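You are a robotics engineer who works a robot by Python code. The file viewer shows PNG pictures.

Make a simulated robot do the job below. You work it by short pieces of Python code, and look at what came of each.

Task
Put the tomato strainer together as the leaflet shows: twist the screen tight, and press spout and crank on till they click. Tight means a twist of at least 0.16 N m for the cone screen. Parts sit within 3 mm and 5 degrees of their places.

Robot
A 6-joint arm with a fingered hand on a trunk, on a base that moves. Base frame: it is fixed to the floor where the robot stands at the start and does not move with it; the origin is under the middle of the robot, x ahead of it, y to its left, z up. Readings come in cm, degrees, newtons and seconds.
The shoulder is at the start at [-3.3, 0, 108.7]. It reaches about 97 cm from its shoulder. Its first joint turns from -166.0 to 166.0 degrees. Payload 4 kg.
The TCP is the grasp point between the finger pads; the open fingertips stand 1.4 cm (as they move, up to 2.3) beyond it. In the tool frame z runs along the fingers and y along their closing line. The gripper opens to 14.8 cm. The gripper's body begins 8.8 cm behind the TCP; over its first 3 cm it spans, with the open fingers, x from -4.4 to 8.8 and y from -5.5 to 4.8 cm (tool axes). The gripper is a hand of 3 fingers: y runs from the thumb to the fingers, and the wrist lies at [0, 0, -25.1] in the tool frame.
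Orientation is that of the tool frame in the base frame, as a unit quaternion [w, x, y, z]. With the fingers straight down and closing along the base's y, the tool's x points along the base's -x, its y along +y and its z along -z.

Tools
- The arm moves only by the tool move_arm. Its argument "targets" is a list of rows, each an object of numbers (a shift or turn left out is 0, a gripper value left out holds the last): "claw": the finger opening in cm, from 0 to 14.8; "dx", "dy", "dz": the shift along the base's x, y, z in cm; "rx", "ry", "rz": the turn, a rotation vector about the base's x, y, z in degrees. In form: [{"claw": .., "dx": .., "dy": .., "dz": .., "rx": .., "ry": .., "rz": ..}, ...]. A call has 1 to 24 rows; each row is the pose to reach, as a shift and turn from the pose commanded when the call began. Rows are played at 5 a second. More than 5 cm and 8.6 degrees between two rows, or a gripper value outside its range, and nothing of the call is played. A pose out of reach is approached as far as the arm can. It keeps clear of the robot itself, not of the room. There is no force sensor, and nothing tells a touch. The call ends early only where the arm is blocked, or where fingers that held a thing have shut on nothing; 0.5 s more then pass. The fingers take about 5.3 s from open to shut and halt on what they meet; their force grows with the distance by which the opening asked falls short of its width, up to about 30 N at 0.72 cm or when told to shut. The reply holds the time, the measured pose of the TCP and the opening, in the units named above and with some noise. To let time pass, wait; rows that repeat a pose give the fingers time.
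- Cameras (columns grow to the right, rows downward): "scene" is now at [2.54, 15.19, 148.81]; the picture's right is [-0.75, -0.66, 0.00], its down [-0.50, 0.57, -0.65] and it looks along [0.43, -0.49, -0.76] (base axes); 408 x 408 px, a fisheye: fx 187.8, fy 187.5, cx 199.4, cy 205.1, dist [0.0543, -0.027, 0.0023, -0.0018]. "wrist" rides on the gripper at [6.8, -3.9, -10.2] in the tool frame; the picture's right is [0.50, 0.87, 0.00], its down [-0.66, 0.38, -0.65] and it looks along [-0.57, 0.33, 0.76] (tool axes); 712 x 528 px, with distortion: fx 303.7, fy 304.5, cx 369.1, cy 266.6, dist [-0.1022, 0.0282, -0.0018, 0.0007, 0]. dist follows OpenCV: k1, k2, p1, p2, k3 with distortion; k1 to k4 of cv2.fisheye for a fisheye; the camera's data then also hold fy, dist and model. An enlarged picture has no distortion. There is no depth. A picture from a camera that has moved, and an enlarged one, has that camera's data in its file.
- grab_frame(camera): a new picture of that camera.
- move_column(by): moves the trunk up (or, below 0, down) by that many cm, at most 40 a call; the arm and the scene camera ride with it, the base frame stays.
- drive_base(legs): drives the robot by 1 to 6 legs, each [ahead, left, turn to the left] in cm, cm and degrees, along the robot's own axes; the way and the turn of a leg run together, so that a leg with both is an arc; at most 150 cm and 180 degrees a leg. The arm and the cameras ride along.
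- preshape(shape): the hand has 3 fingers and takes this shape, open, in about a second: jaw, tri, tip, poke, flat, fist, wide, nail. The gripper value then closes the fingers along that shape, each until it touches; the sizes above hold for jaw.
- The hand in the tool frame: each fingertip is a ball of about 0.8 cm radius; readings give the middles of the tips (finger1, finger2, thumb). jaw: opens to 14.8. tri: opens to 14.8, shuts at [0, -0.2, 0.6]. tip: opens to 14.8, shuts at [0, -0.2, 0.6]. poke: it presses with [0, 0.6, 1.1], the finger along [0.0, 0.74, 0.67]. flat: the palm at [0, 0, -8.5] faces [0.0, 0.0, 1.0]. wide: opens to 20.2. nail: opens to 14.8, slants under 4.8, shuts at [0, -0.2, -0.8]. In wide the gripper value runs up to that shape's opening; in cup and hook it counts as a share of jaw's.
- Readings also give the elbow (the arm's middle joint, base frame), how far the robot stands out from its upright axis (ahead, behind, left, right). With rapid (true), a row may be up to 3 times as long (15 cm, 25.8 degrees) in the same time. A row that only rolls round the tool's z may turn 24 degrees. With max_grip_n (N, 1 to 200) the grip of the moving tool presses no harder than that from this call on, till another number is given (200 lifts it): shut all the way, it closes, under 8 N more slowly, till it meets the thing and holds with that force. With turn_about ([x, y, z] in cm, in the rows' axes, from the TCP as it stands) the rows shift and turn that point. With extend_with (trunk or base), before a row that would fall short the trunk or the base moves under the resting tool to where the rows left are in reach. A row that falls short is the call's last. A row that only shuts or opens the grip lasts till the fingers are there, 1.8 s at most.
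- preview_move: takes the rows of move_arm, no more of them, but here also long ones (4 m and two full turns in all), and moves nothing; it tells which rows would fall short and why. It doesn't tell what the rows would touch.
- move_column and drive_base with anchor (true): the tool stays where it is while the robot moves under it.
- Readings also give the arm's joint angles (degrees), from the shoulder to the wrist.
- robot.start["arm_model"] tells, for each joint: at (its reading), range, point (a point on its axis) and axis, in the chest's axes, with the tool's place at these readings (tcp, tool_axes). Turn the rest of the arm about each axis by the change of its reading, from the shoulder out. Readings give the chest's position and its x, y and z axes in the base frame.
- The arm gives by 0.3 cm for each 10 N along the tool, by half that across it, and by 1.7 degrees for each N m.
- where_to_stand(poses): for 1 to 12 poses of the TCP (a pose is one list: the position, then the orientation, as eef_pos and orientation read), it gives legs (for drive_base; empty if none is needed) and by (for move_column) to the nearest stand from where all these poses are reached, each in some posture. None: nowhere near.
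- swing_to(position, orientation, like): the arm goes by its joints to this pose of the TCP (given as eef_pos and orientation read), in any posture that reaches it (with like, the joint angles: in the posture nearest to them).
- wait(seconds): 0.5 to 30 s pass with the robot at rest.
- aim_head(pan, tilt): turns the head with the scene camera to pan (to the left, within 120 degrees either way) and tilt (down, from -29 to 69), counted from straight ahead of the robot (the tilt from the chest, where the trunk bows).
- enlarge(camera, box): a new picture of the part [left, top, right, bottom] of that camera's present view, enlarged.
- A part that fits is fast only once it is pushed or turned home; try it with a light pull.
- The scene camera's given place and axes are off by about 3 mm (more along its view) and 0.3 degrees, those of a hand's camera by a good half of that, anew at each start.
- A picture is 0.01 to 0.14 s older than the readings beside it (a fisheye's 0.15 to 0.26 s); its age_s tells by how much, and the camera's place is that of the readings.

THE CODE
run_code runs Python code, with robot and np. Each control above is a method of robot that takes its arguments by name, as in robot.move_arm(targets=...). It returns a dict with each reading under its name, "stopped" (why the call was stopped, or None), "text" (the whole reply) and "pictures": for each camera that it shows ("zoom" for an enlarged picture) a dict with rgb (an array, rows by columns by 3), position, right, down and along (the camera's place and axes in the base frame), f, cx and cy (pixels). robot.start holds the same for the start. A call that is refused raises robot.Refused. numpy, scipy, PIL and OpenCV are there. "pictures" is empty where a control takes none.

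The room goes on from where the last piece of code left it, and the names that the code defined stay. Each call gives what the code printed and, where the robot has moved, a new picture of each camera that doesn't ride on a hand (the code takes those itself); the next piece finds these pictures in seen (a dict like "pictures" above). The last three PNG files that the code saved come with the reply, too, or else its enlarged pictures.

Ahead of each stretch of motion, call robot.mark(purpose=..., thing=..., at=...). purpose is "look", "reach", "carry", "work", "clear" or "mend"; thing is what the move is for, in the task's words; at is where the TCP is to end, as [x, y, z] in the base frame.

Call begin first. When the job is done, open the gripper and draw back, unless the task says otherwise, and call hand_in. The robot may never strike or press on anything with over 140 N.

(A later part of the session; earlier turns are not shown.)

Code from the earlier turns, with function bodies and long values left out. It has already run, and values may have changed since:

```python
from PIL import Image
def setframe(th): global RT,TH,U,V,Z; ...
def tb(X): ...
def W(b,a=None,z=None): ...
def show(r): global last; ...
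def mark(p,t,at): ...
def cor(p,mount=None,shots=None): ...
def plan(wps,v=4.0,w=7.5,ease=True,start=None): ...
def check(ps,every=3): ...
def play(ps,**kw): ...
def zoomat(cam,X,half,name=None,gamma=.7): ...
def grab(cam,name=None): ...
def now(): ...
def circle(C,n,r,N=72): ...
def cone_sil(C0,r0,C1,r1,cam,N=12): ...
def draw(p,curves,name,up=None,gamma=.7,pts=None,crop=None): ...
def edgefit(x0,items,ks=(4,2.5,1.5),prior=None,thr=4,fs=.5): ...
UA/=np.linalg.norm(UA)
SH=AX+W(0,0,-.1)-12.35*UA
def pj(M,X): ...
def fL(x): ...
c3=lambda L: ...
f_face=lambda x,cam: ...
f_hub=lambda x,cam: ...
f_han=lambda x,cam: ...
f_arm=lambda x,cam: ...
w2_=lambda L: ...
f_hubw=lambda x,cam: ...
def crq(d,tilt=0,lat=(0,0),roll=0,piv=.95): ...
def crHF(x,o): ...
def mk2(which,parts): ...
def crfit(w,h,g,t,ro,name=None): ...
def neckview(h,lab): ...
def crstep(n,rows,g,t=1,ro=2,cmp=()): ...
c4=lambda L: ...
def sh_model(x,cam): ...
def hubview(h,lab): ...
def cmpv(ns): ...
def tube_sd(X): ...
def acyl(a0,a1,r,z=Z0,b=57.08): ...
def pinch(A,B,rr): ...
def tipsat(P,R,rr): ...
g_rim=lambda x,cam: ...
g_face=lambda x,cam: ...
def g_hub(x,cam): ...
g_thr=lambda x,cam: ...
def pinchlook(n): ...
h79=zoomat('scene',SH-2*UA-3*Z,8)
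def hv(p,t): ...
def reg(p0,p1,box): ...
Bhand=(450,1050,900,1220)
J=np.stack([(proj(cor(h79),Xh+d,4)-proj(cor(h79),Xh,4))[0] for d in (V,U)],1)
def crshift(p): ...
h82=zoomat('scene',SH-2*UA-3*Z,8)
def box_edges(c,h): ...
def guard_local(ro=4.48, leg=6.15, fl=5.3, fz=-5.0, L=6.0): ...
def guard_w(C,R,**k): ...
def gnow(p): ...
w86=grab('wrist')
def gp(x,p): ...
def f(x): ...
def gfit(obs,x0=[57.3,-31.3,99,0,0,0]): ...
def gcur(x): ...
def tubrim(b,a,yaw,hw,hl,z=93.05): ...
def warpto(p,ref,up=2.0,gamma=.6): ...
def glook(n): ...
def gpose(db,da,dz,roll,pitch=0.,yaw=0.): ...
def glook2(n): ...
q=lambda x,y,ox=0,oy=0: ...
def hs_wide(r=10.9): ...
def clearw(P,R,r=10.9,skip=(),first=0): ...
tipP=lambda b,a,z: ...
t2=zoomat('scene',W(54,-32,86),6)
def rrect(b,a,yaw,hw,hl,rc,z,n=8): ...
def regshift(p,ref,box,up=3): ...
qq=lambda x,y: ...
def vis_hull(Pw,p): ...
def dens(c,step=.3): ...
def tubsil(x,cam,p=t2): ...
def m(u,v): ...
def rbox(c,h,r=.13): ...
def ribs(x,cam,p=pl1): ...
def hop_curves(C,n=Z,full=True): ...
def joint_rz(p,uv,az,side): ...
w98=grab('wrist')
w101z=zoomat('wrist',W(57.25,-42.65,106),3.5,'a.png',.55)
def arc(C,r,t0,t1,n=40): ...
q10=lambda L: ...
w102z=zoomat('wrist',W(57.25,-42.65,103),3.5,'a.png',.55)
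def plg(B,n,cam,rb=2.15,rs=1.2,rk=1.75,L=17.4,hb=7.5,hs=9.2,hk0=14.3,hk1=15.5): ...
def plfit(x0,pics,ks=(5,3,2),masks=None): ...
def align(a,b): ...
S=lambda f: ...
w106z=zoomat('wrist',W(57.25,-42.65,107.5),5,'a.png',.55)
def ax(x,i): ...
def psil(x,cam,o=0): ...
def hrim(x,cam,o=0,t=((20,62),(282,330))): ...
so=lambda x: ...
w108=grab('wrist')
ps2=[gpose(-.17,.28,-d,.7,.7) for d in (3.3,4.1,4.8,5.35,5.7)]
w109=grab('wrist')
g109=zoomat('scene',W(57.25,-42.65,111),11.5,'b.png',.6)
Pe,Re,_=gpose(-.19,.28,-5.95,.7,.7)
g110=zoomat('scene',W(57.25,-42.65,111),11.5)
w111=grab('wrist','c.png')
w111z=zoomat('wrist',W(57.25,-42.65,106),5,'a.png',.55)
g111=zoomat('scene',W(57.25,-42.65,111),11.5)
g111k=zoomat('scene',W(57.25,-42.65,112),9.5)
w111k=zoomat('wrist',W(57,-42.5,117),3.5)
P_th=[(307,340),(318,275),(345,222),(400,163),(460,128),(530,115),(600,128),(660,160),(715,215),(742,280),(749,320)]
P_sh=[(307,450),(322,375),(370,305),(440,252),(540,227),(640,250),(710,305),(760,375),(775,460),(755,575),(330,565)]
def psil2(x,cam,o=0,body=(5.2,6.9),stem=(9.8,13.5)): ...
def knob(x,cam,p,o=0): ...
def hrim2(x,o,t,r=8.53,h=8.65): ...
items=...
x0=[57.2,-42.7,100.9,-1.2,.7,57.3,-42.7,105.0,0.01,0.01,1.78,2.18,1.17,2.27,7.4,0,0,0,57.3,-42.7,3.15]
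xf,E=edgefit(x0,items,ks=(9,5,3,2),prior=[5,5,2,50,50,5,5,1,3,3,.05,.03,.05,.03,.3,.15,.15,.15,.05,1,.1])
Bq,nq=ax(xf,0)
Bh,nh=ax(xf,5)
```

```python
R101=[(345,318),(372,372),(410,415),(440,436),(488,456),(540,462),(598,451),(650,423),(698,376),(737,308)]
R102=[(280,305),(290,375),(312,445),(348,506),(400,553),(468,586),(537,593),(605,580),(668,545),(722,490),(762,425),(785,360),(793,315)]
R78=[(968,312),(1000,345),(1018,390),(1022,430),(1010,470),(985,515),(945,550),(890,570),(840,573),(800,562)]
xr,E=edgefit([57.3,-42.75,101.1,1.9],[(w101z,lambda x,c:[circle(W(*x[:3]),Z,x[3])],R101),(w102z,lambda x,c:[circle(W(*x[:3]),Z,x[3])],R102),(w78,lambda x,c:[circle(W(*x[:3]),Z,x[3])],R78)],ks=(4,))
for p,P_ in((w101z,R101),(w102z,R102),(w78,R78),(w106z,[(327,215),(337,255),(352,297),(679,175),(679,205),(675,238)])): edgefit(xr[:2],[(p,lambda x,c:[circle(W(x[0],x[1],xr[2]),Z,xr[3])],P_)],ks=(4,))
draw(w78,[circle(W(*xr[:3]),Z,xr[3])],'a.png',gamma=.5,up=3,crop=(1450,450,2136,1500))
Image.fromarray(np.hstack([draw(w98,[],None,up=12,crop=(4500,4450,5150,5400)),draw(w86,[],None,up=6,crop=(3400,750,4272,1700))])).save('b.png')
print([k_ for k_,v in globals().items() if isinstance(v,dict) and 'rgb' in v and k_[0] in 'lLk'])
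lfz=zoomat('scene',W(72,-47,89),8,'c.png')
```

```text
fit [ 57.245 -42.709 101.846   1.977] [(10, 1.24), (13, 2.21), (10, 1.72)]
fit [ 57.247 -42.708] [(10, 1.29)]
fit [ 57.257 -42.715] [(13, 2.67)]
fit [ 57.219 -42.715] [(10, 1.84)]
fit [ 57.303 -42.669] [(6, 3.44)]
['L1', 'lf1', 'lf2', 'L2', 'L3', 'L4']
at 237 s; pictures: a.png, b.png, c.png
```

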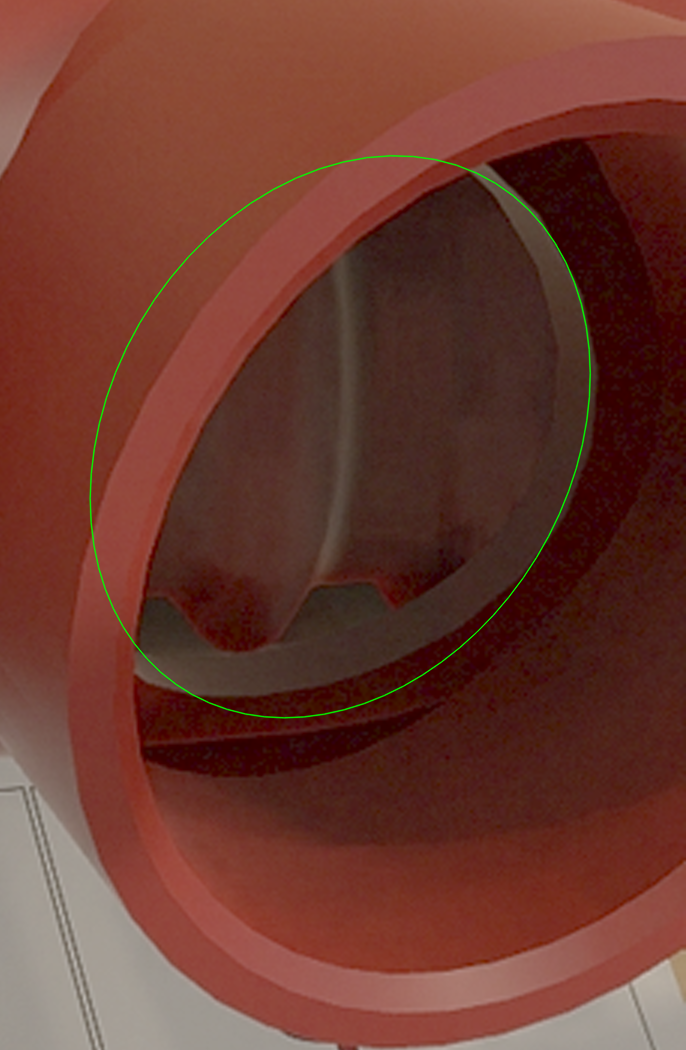

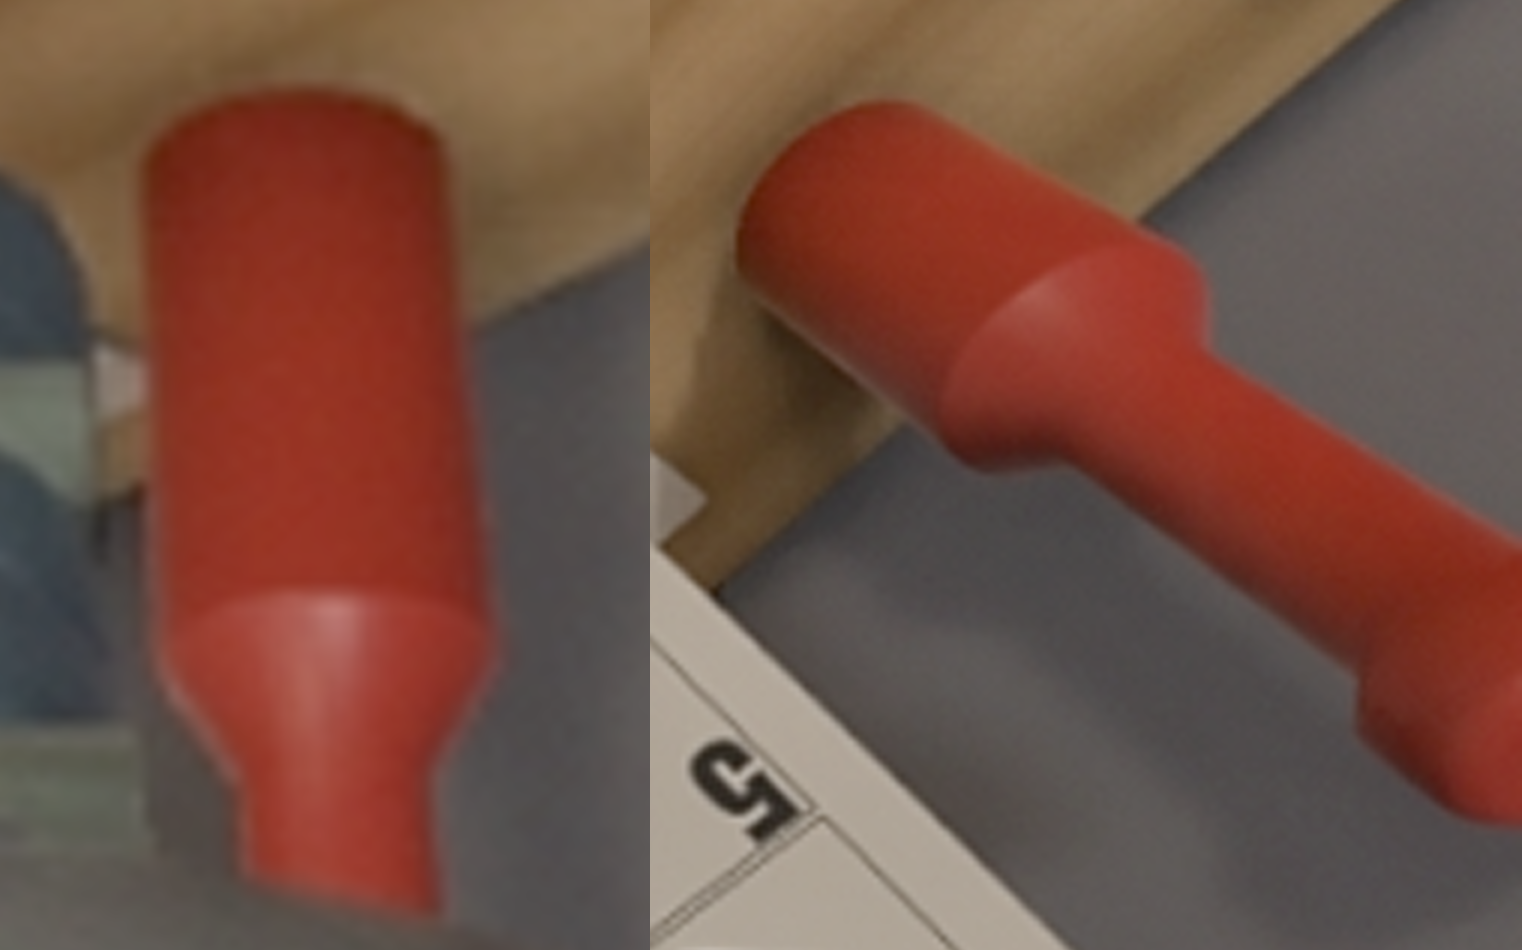

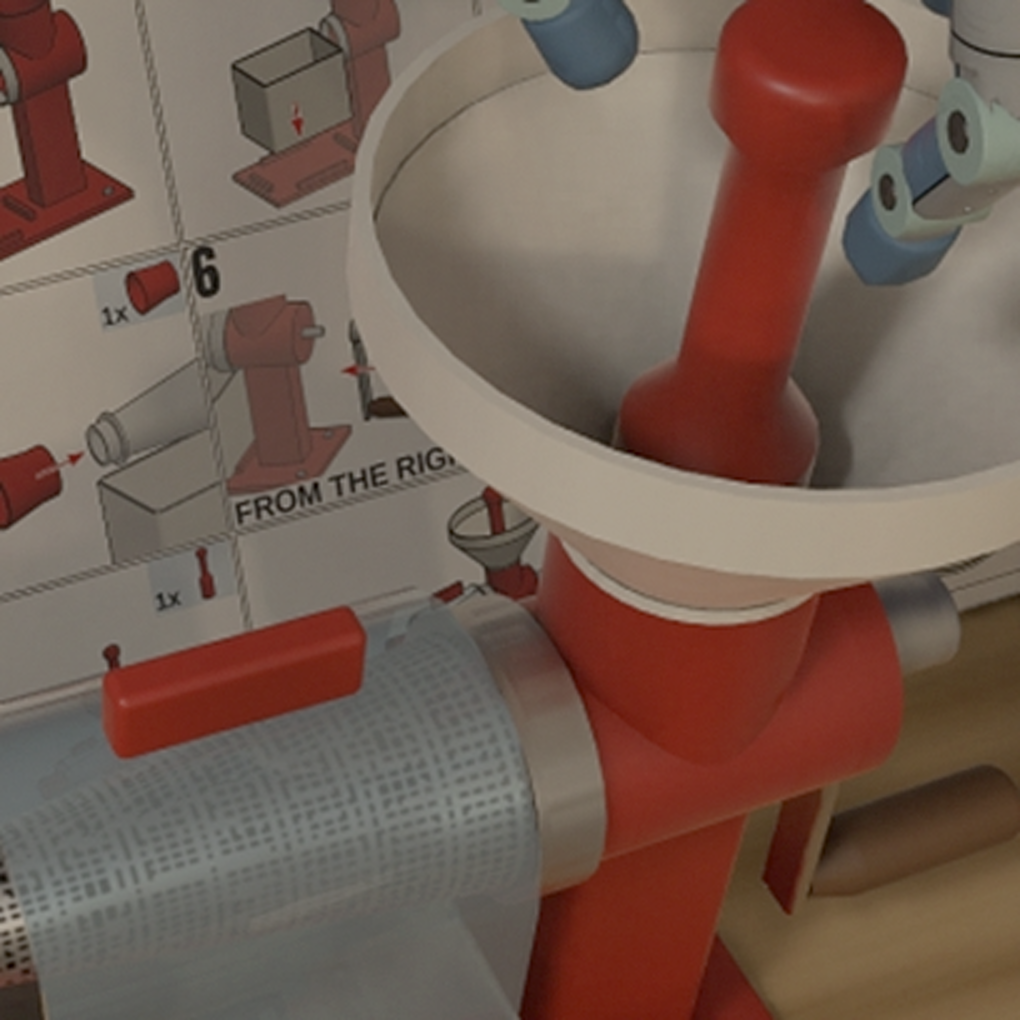

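```python
wps=[(Pe+3.2*Z+.2*V,Re,8.,1.6),(W(52,-45,125.5),Re,9.,3),(W(44,-51,127),Re,9.,3)]
ps=plan(wps);check(ps,3)
mark('clear','plunger',ps[-1][0]);r=play(ps,max_grip_n=200)
f1_=zoomat('scene',W(57.3,-37,100),22,'a.png',.65)
h112=zoomat('scene',SH-2*UA-3*Z,8);t3=zoomat('scene',W(54,-32,86),6)
Bb=(250,800,660,1080)
for p in (h79,h82,h112):
    d0=reg(h79,p,Bb);print('crank shift (b,a)',np.linalg.solve(J,reg(h79,p,Bhand)-d0).round(3))
A=warpto(t2,t2,2.5);Bm=warpto(t3,t2,2.5);s_=regshift(t3,t2,(210,700,430,790),2.5);Bm=np.roll(Bm,(-s_[1],-s_[0]),(0,1))
Image.fromarray(np.dstack([A[...,1],Bm[...,1],Bm[...,1]])).save('b.png');cmpv([79,82,112]);import shutil;shutil.copy('a.png','c.png');draw(f1_,[],'a.png',up=3,gamma=.65)
```

```text
0 [ 56.5 -42.5 118.4] [14. -5.  0. 97.  0. 72. -4.] 0.0 True wrist [ 53.7 -40.8 143.2]
3 [ 54.3 -43.7 124. ] [18. -8.  0. 90.  1. 81. -8.] 0.0 True wrist [ 51.5 -42.  148.9]
6 [ 47.5 -48.1 126.7] [ 31. -14.   0.  93.   5.  85. -21.] 0.0 True wrist [ 44.7 -46.4 151.6]
8 [ 44. -51. 127.] [ 40. -16.   0.  95.   7.  86. -30.] 0.0 True wrist [ 41.1 -49.3 151.9]
t 239.4 stopped None tcp(b,a,z) [ 46.   -49.41 126.64] rot [-3.2 -6.9 -9.8] w 8.94 q [34.7, -14.9, 0.0, 94.5, 5.8, 85.2, -24.9]
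  tips [[4.64, 2.59, 0.66], [-4.58, 2.58, 0.57], [0.0, -5.35, 0.64]] base [5.7, -35.88, -19.0] chest [0.05, -33.49, 109.16]
  err [ 2.    1.59 -0.36] [ 0.14 -0.01  0.21]
crank shift (b,a) [0. 0.]
crank shift (b,a) [ 0.024 -0.063]
crank shift (b,a) [ 0.031 -0.053]
Traceback (most recent call last):
  File "code221", line 10, in <module>
    Image.fromarray(np.dstack([A[...,1],Bm[...,1],Bm[...,1]])).save('b.png');cmpv([79,82,112]);import shutil;shutil.copy('a.png','c.png');draw(f1_,[],'a.png',up=3,gamma=.65)
                                                                             ~~~~^^^^^^^^^^^^^
  File "code143", line 8, in cmpv
    def cmpv(ns): Image.fromarray(np.vstack([np.hstack([f(globals()[f'h{n}'],str(n)) for f in (neckview,hubview)]) for n in ns])).save('a.png')
                                                        ~^^^^^^^^^^^^^^^^^^^^^^^^^^^
  File "code129", line 3, in neckview
    M=np.eye(2,3,dtype=np.float32);_,M=cv2.findTransformECC(g(h49),g(h),M,cv2.MOTION_TRANSLATION)
                                       ~~~~~~~~~~~~~~~~~~~~^^^^^^^^^^^^^^^^^^^^^^^^^^^^^^^^^^^^^^
cv2.error: OpenCV(4.12.0) /io/opencv/modules/video/src/ecc.cpp:589: error: (-7:Iterations do not converge) The algorithm stopped before its convergence. The correlation is going to be minimized. Images may be uncorrelated or non-overlapped in function 'findTransformECC'
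at 239 s; pictures: scene, a.png, b.png
```

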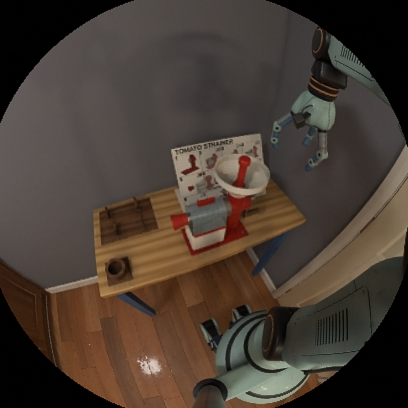

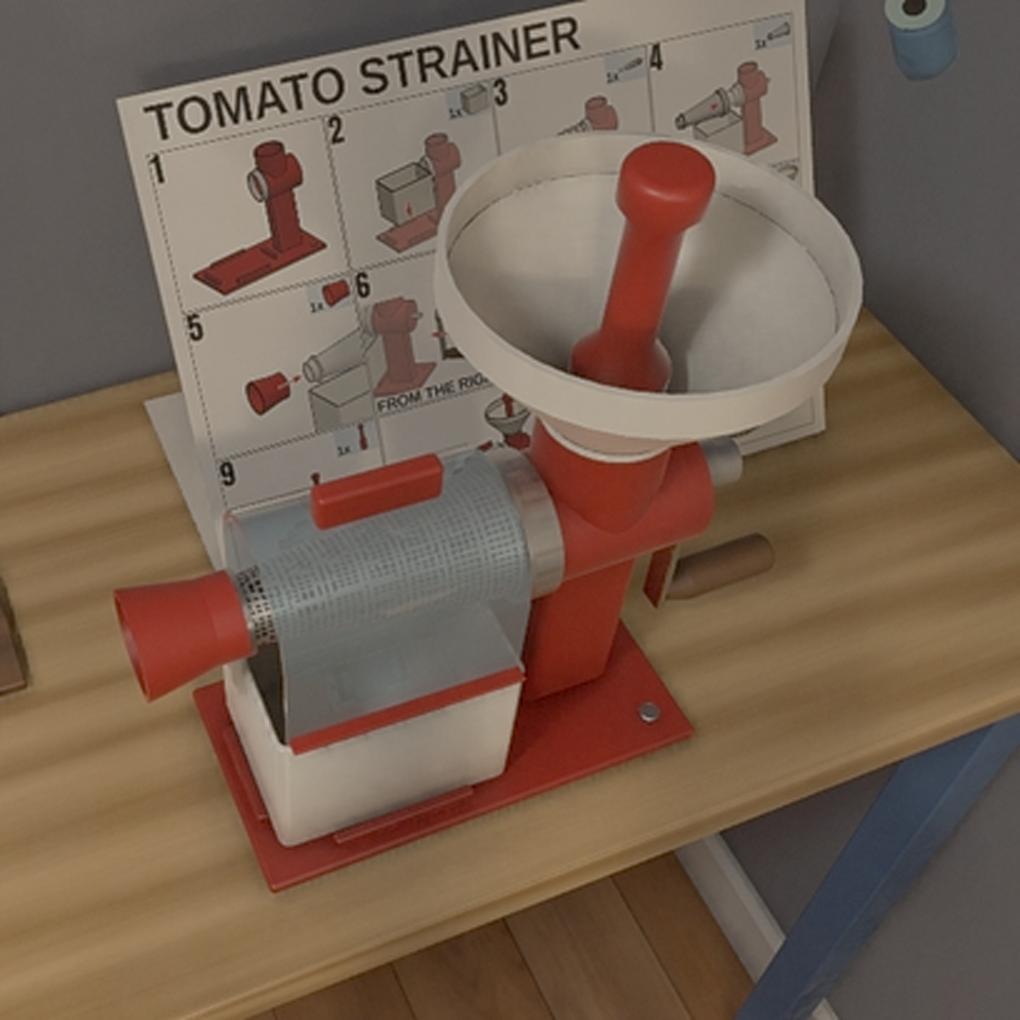

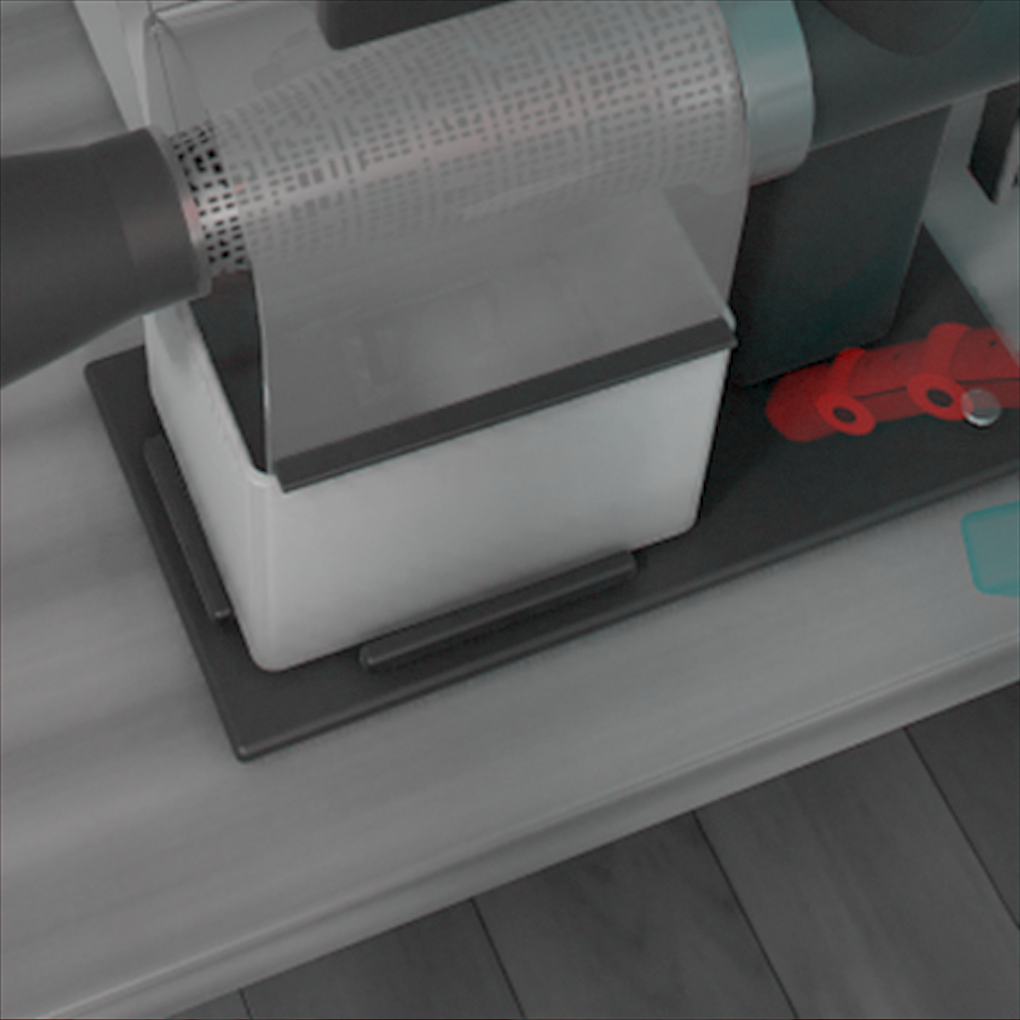

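```python
print(last['text'][-420:])
def ov(p,ref,box,up=2.5):
    A=warpto(ref,ref,up);Bm=warpto(p,ref,up);s_=regshift(p,ref,box,up);Bm=np.roll(Bm,(-s_[1],-s_[0]),(0,1));return np.dstack([A[...,1],Bm[...,1],Bm[...,1]])
Image.fromarray(ov(h112,h82,(130,620,300,960))).save('a.png')
g113=zoomat('scene',W(57.25,-42.65,111),11.5);Image.fromarray(ov(g113,g111,(280,760,700,980))).save('b.png')
w113=zoomat('wrist',W(57.2,-48,99),9,'c.png',.55)
```

```text
w 8 (row 8: the arm would meet the robot's body; short by 1.1 cm and 0.0 degrees)
joints allow a turn about the tool's z of: [190.0, -140.0]
trunk travel left (down, up): [-23.9, 7.8]
robot x, y, heading: [5.7, -35.88, -19.0]
stands out: [34.6, 29.7, 35.5, 26.0]
chest position: [0.05, -33.49, 109.16]
chest axes: [[0.933, -0.3218, -0.1612], [0.326, 0.9454, 0.0], [0.1524, -0.0525, 0.9869]]
head pan, tilt: [-22.0, 50.1]
at 239 s; pictures: a.png, b.png, c.png
```

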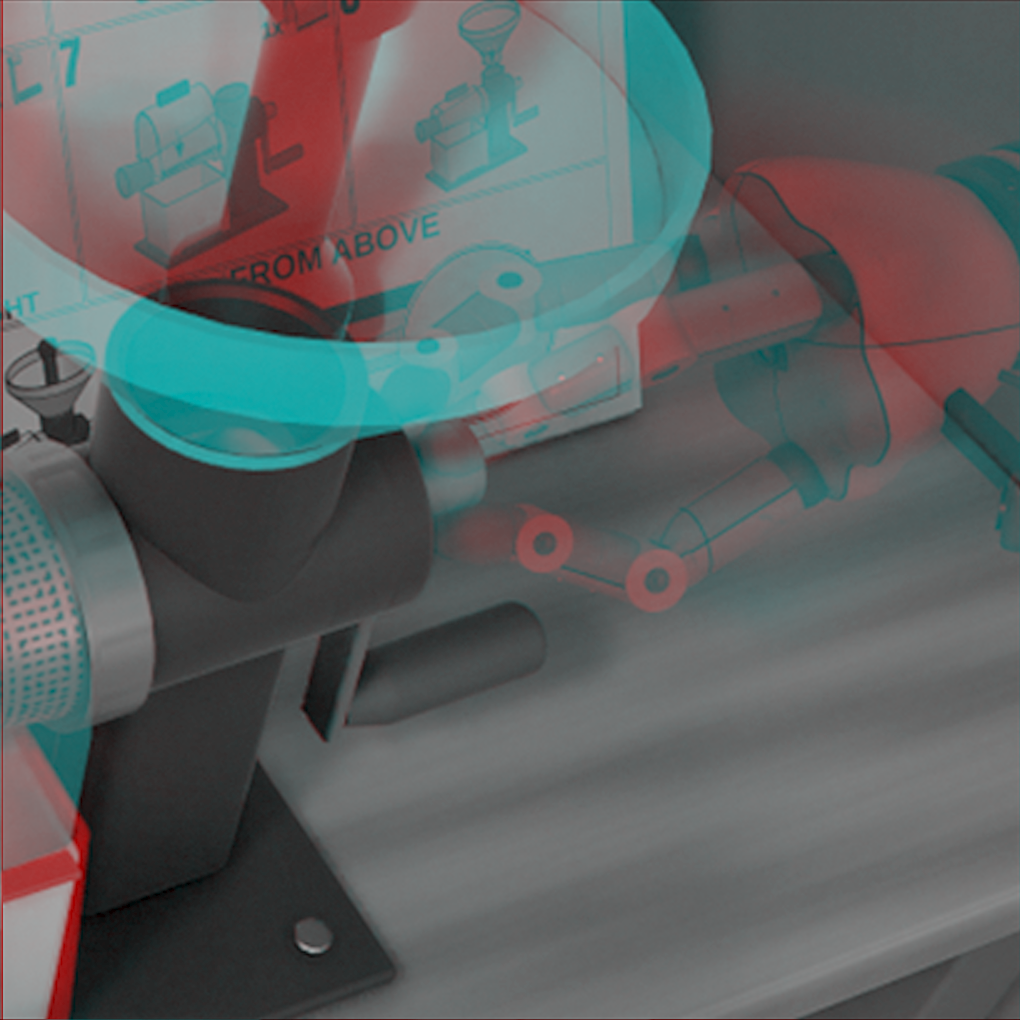

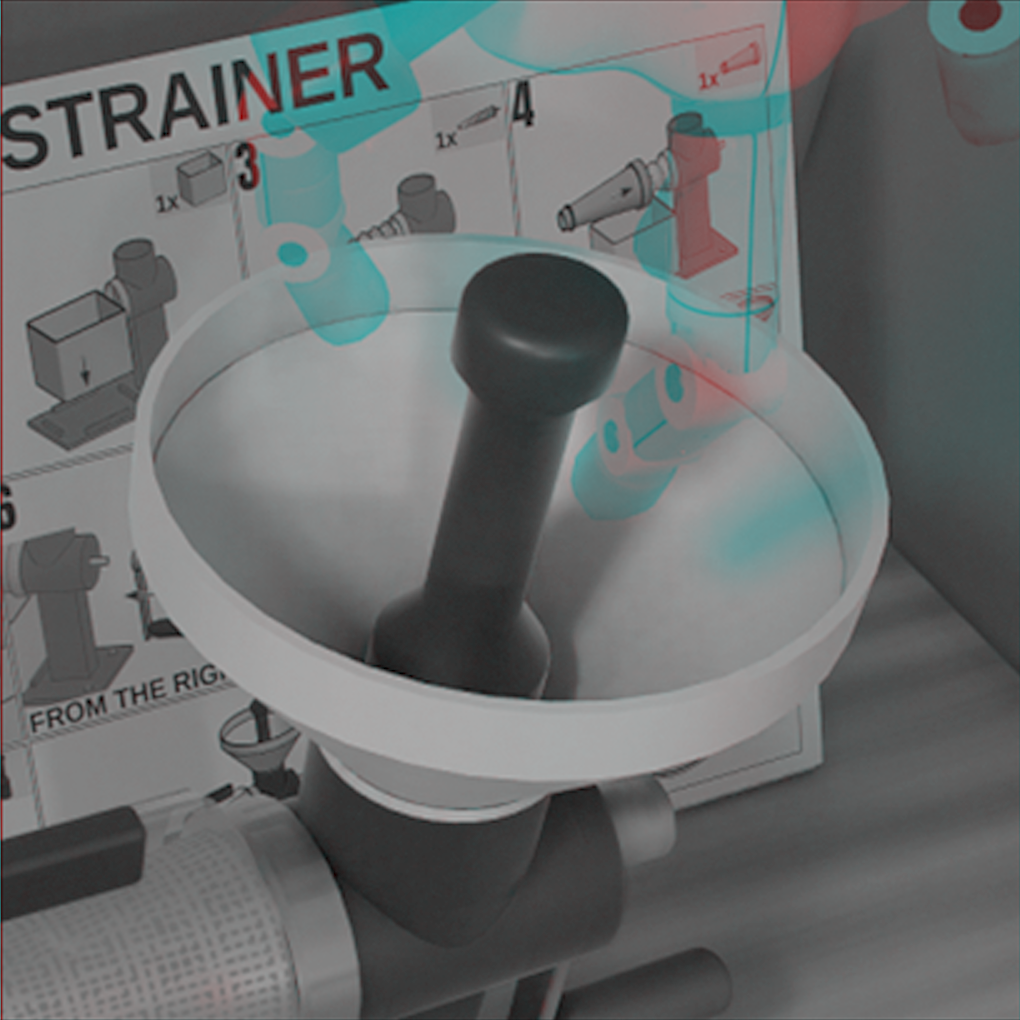

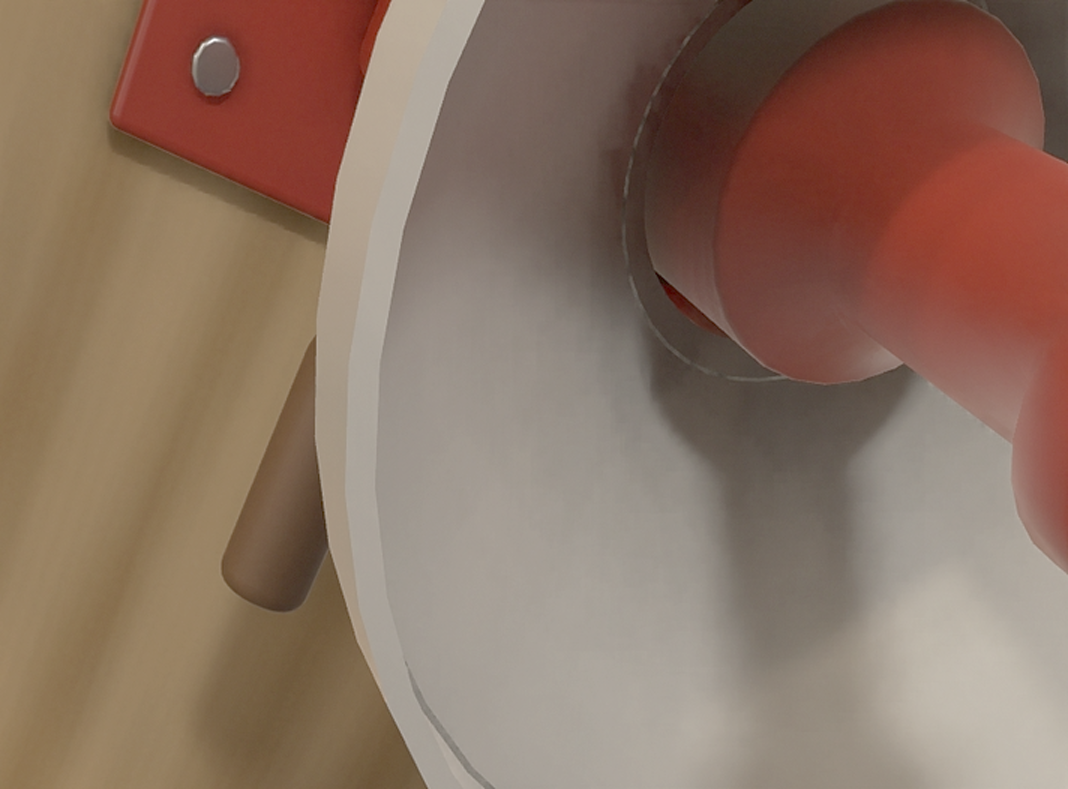

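```python
w114=zoomat('wrist',W(57.2,-42.7,112),12.5)
so2=lambda x:W(*x[21:24])-W(0,0,0)
def hrim3(x,o,t,r=8.53,h=8.65): return hrim2(x,o,t,r,h)
items3=items[1:6]+[(w114,lambda x,c:psil2(x,c,so2(x),(5.3,6.6),(9.8,12.8))+knob(x,c,w114,so2(x))),(w114,lambda x,c:hrim2(x,so2(x),((35,85),(265,330)))+hrim2(x,so2(x),((145,215),),h=6.7))]
x0=np.r_[xf,0,0,0]
xg_,E=edgefit(x0,items3,ks=(7,4,2),prior=[5,5,2,50,50,5,5,1,3,3,.05,.03,.05,.03,.5,.15,.15,.15,.05,1,.1,.15,.15,.15])
Bq,nq=ax(xg_,0);Bh,nh=ax(xg_,5)
for h in (0,4,6.3,8.7,17.4):
    d=Bq+h*nq-Bh;print(h,'off hopper axis',tb(d-(d@nh)*nh).round(2))
print('top above rim',round((Bq+17.4*nq-Bh)@nh-8.65,2))
cam=cor(w114)['position'];draw(w114,items3[5][1](xg_,cam)+items3[6][1](xg_,cam),'a.png',pts=np.r_[E[5],E[6]])
sp=zoomat('scene',W(57.3,-30,98),12);draw(sp,[circle(SH+(a_+50.28)*UA,UA,r_) for a_,r_ in((-19.3,2.65),(-39.3,3.75))],'b.png',up=3)
```

```text
fit [ 57.402 -42.718 100.847  -1.788   0.589  57.284 -42.728 105.059   0.11   -0.05    1.795   2.204   1.2     2.357   6.816  -0.153  -0.106  -0.042  57.17
 -42.452   3.196   0.027   0.052  -0.153] [(11, 0.61), (36, 0.25), (63, 0.25), (63, 0.17), (47, 0.16), (67, 0.18), (18, 0.38)]
0 off hopper axis [ 0.13  0.01 -0.  ]
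4 off hopper axis [-0.01  0.05  0.  ]
6.3 off hopper axis [-0.08  0.08  0.  ]
8.7 off hopper axis [-0.16  0.1   0.  ]
17.4 off hopper axis [-0.45  0.2   0.  ]
top above rim 4.53
at 239 s; pictures: a.png, b.png
```

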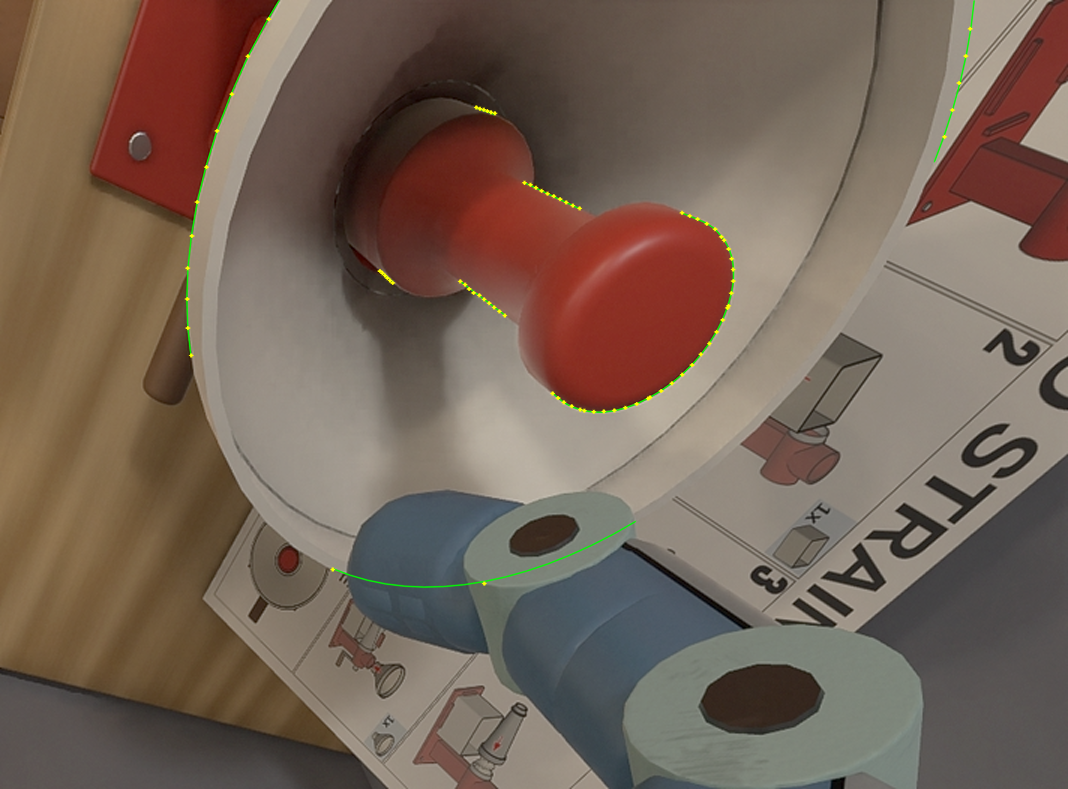

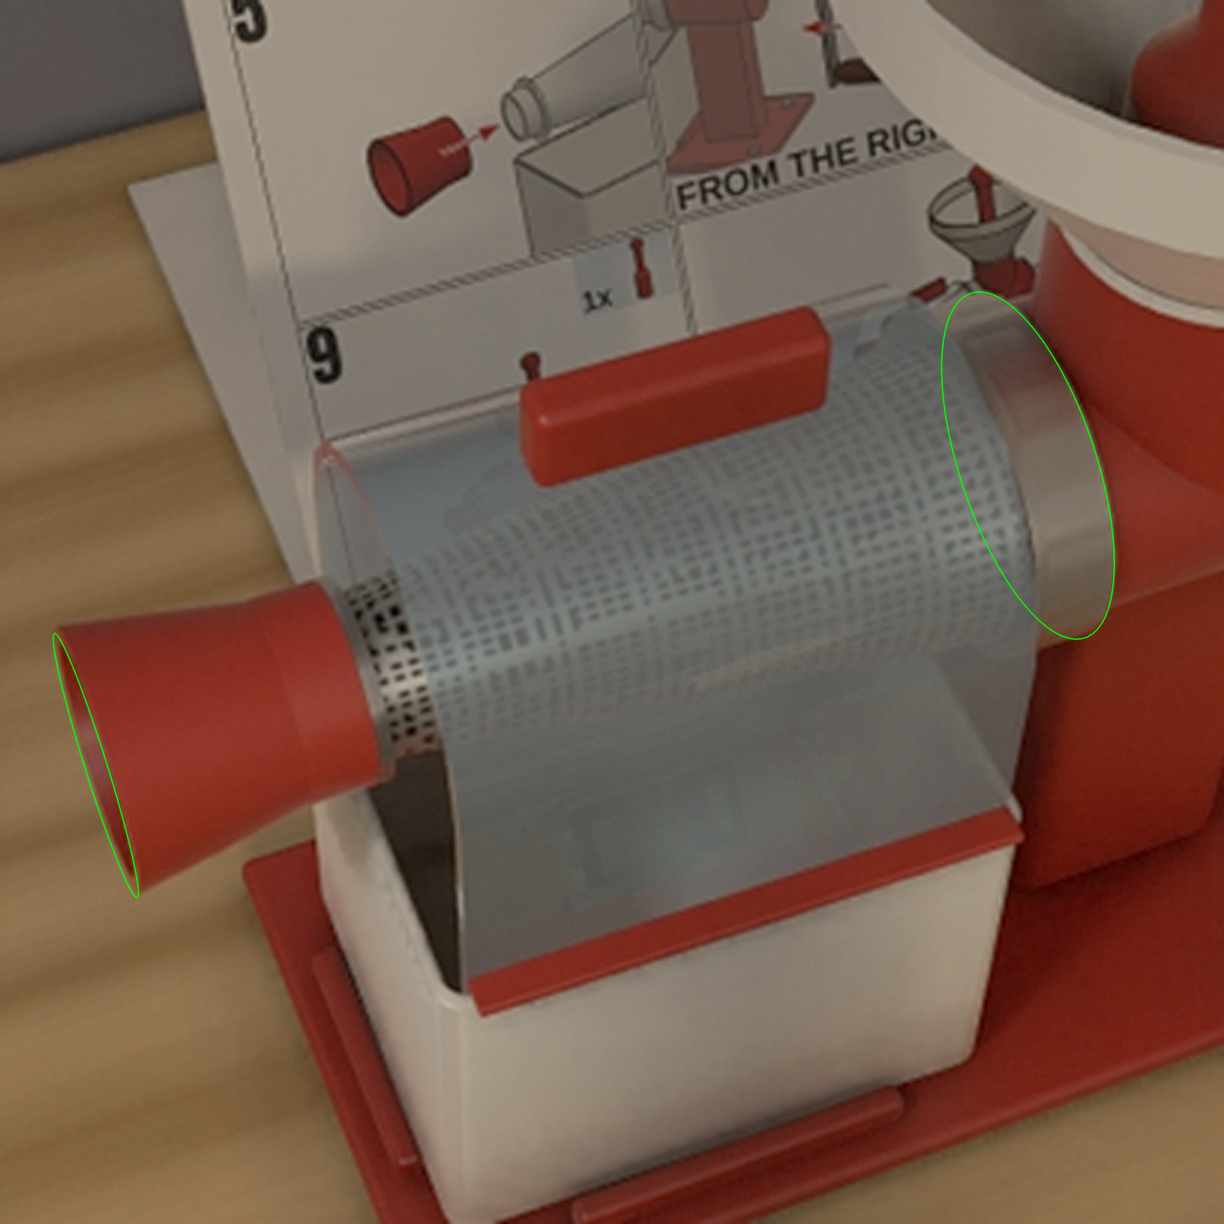

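Request:
hand_in()

```text
Handed in.
```

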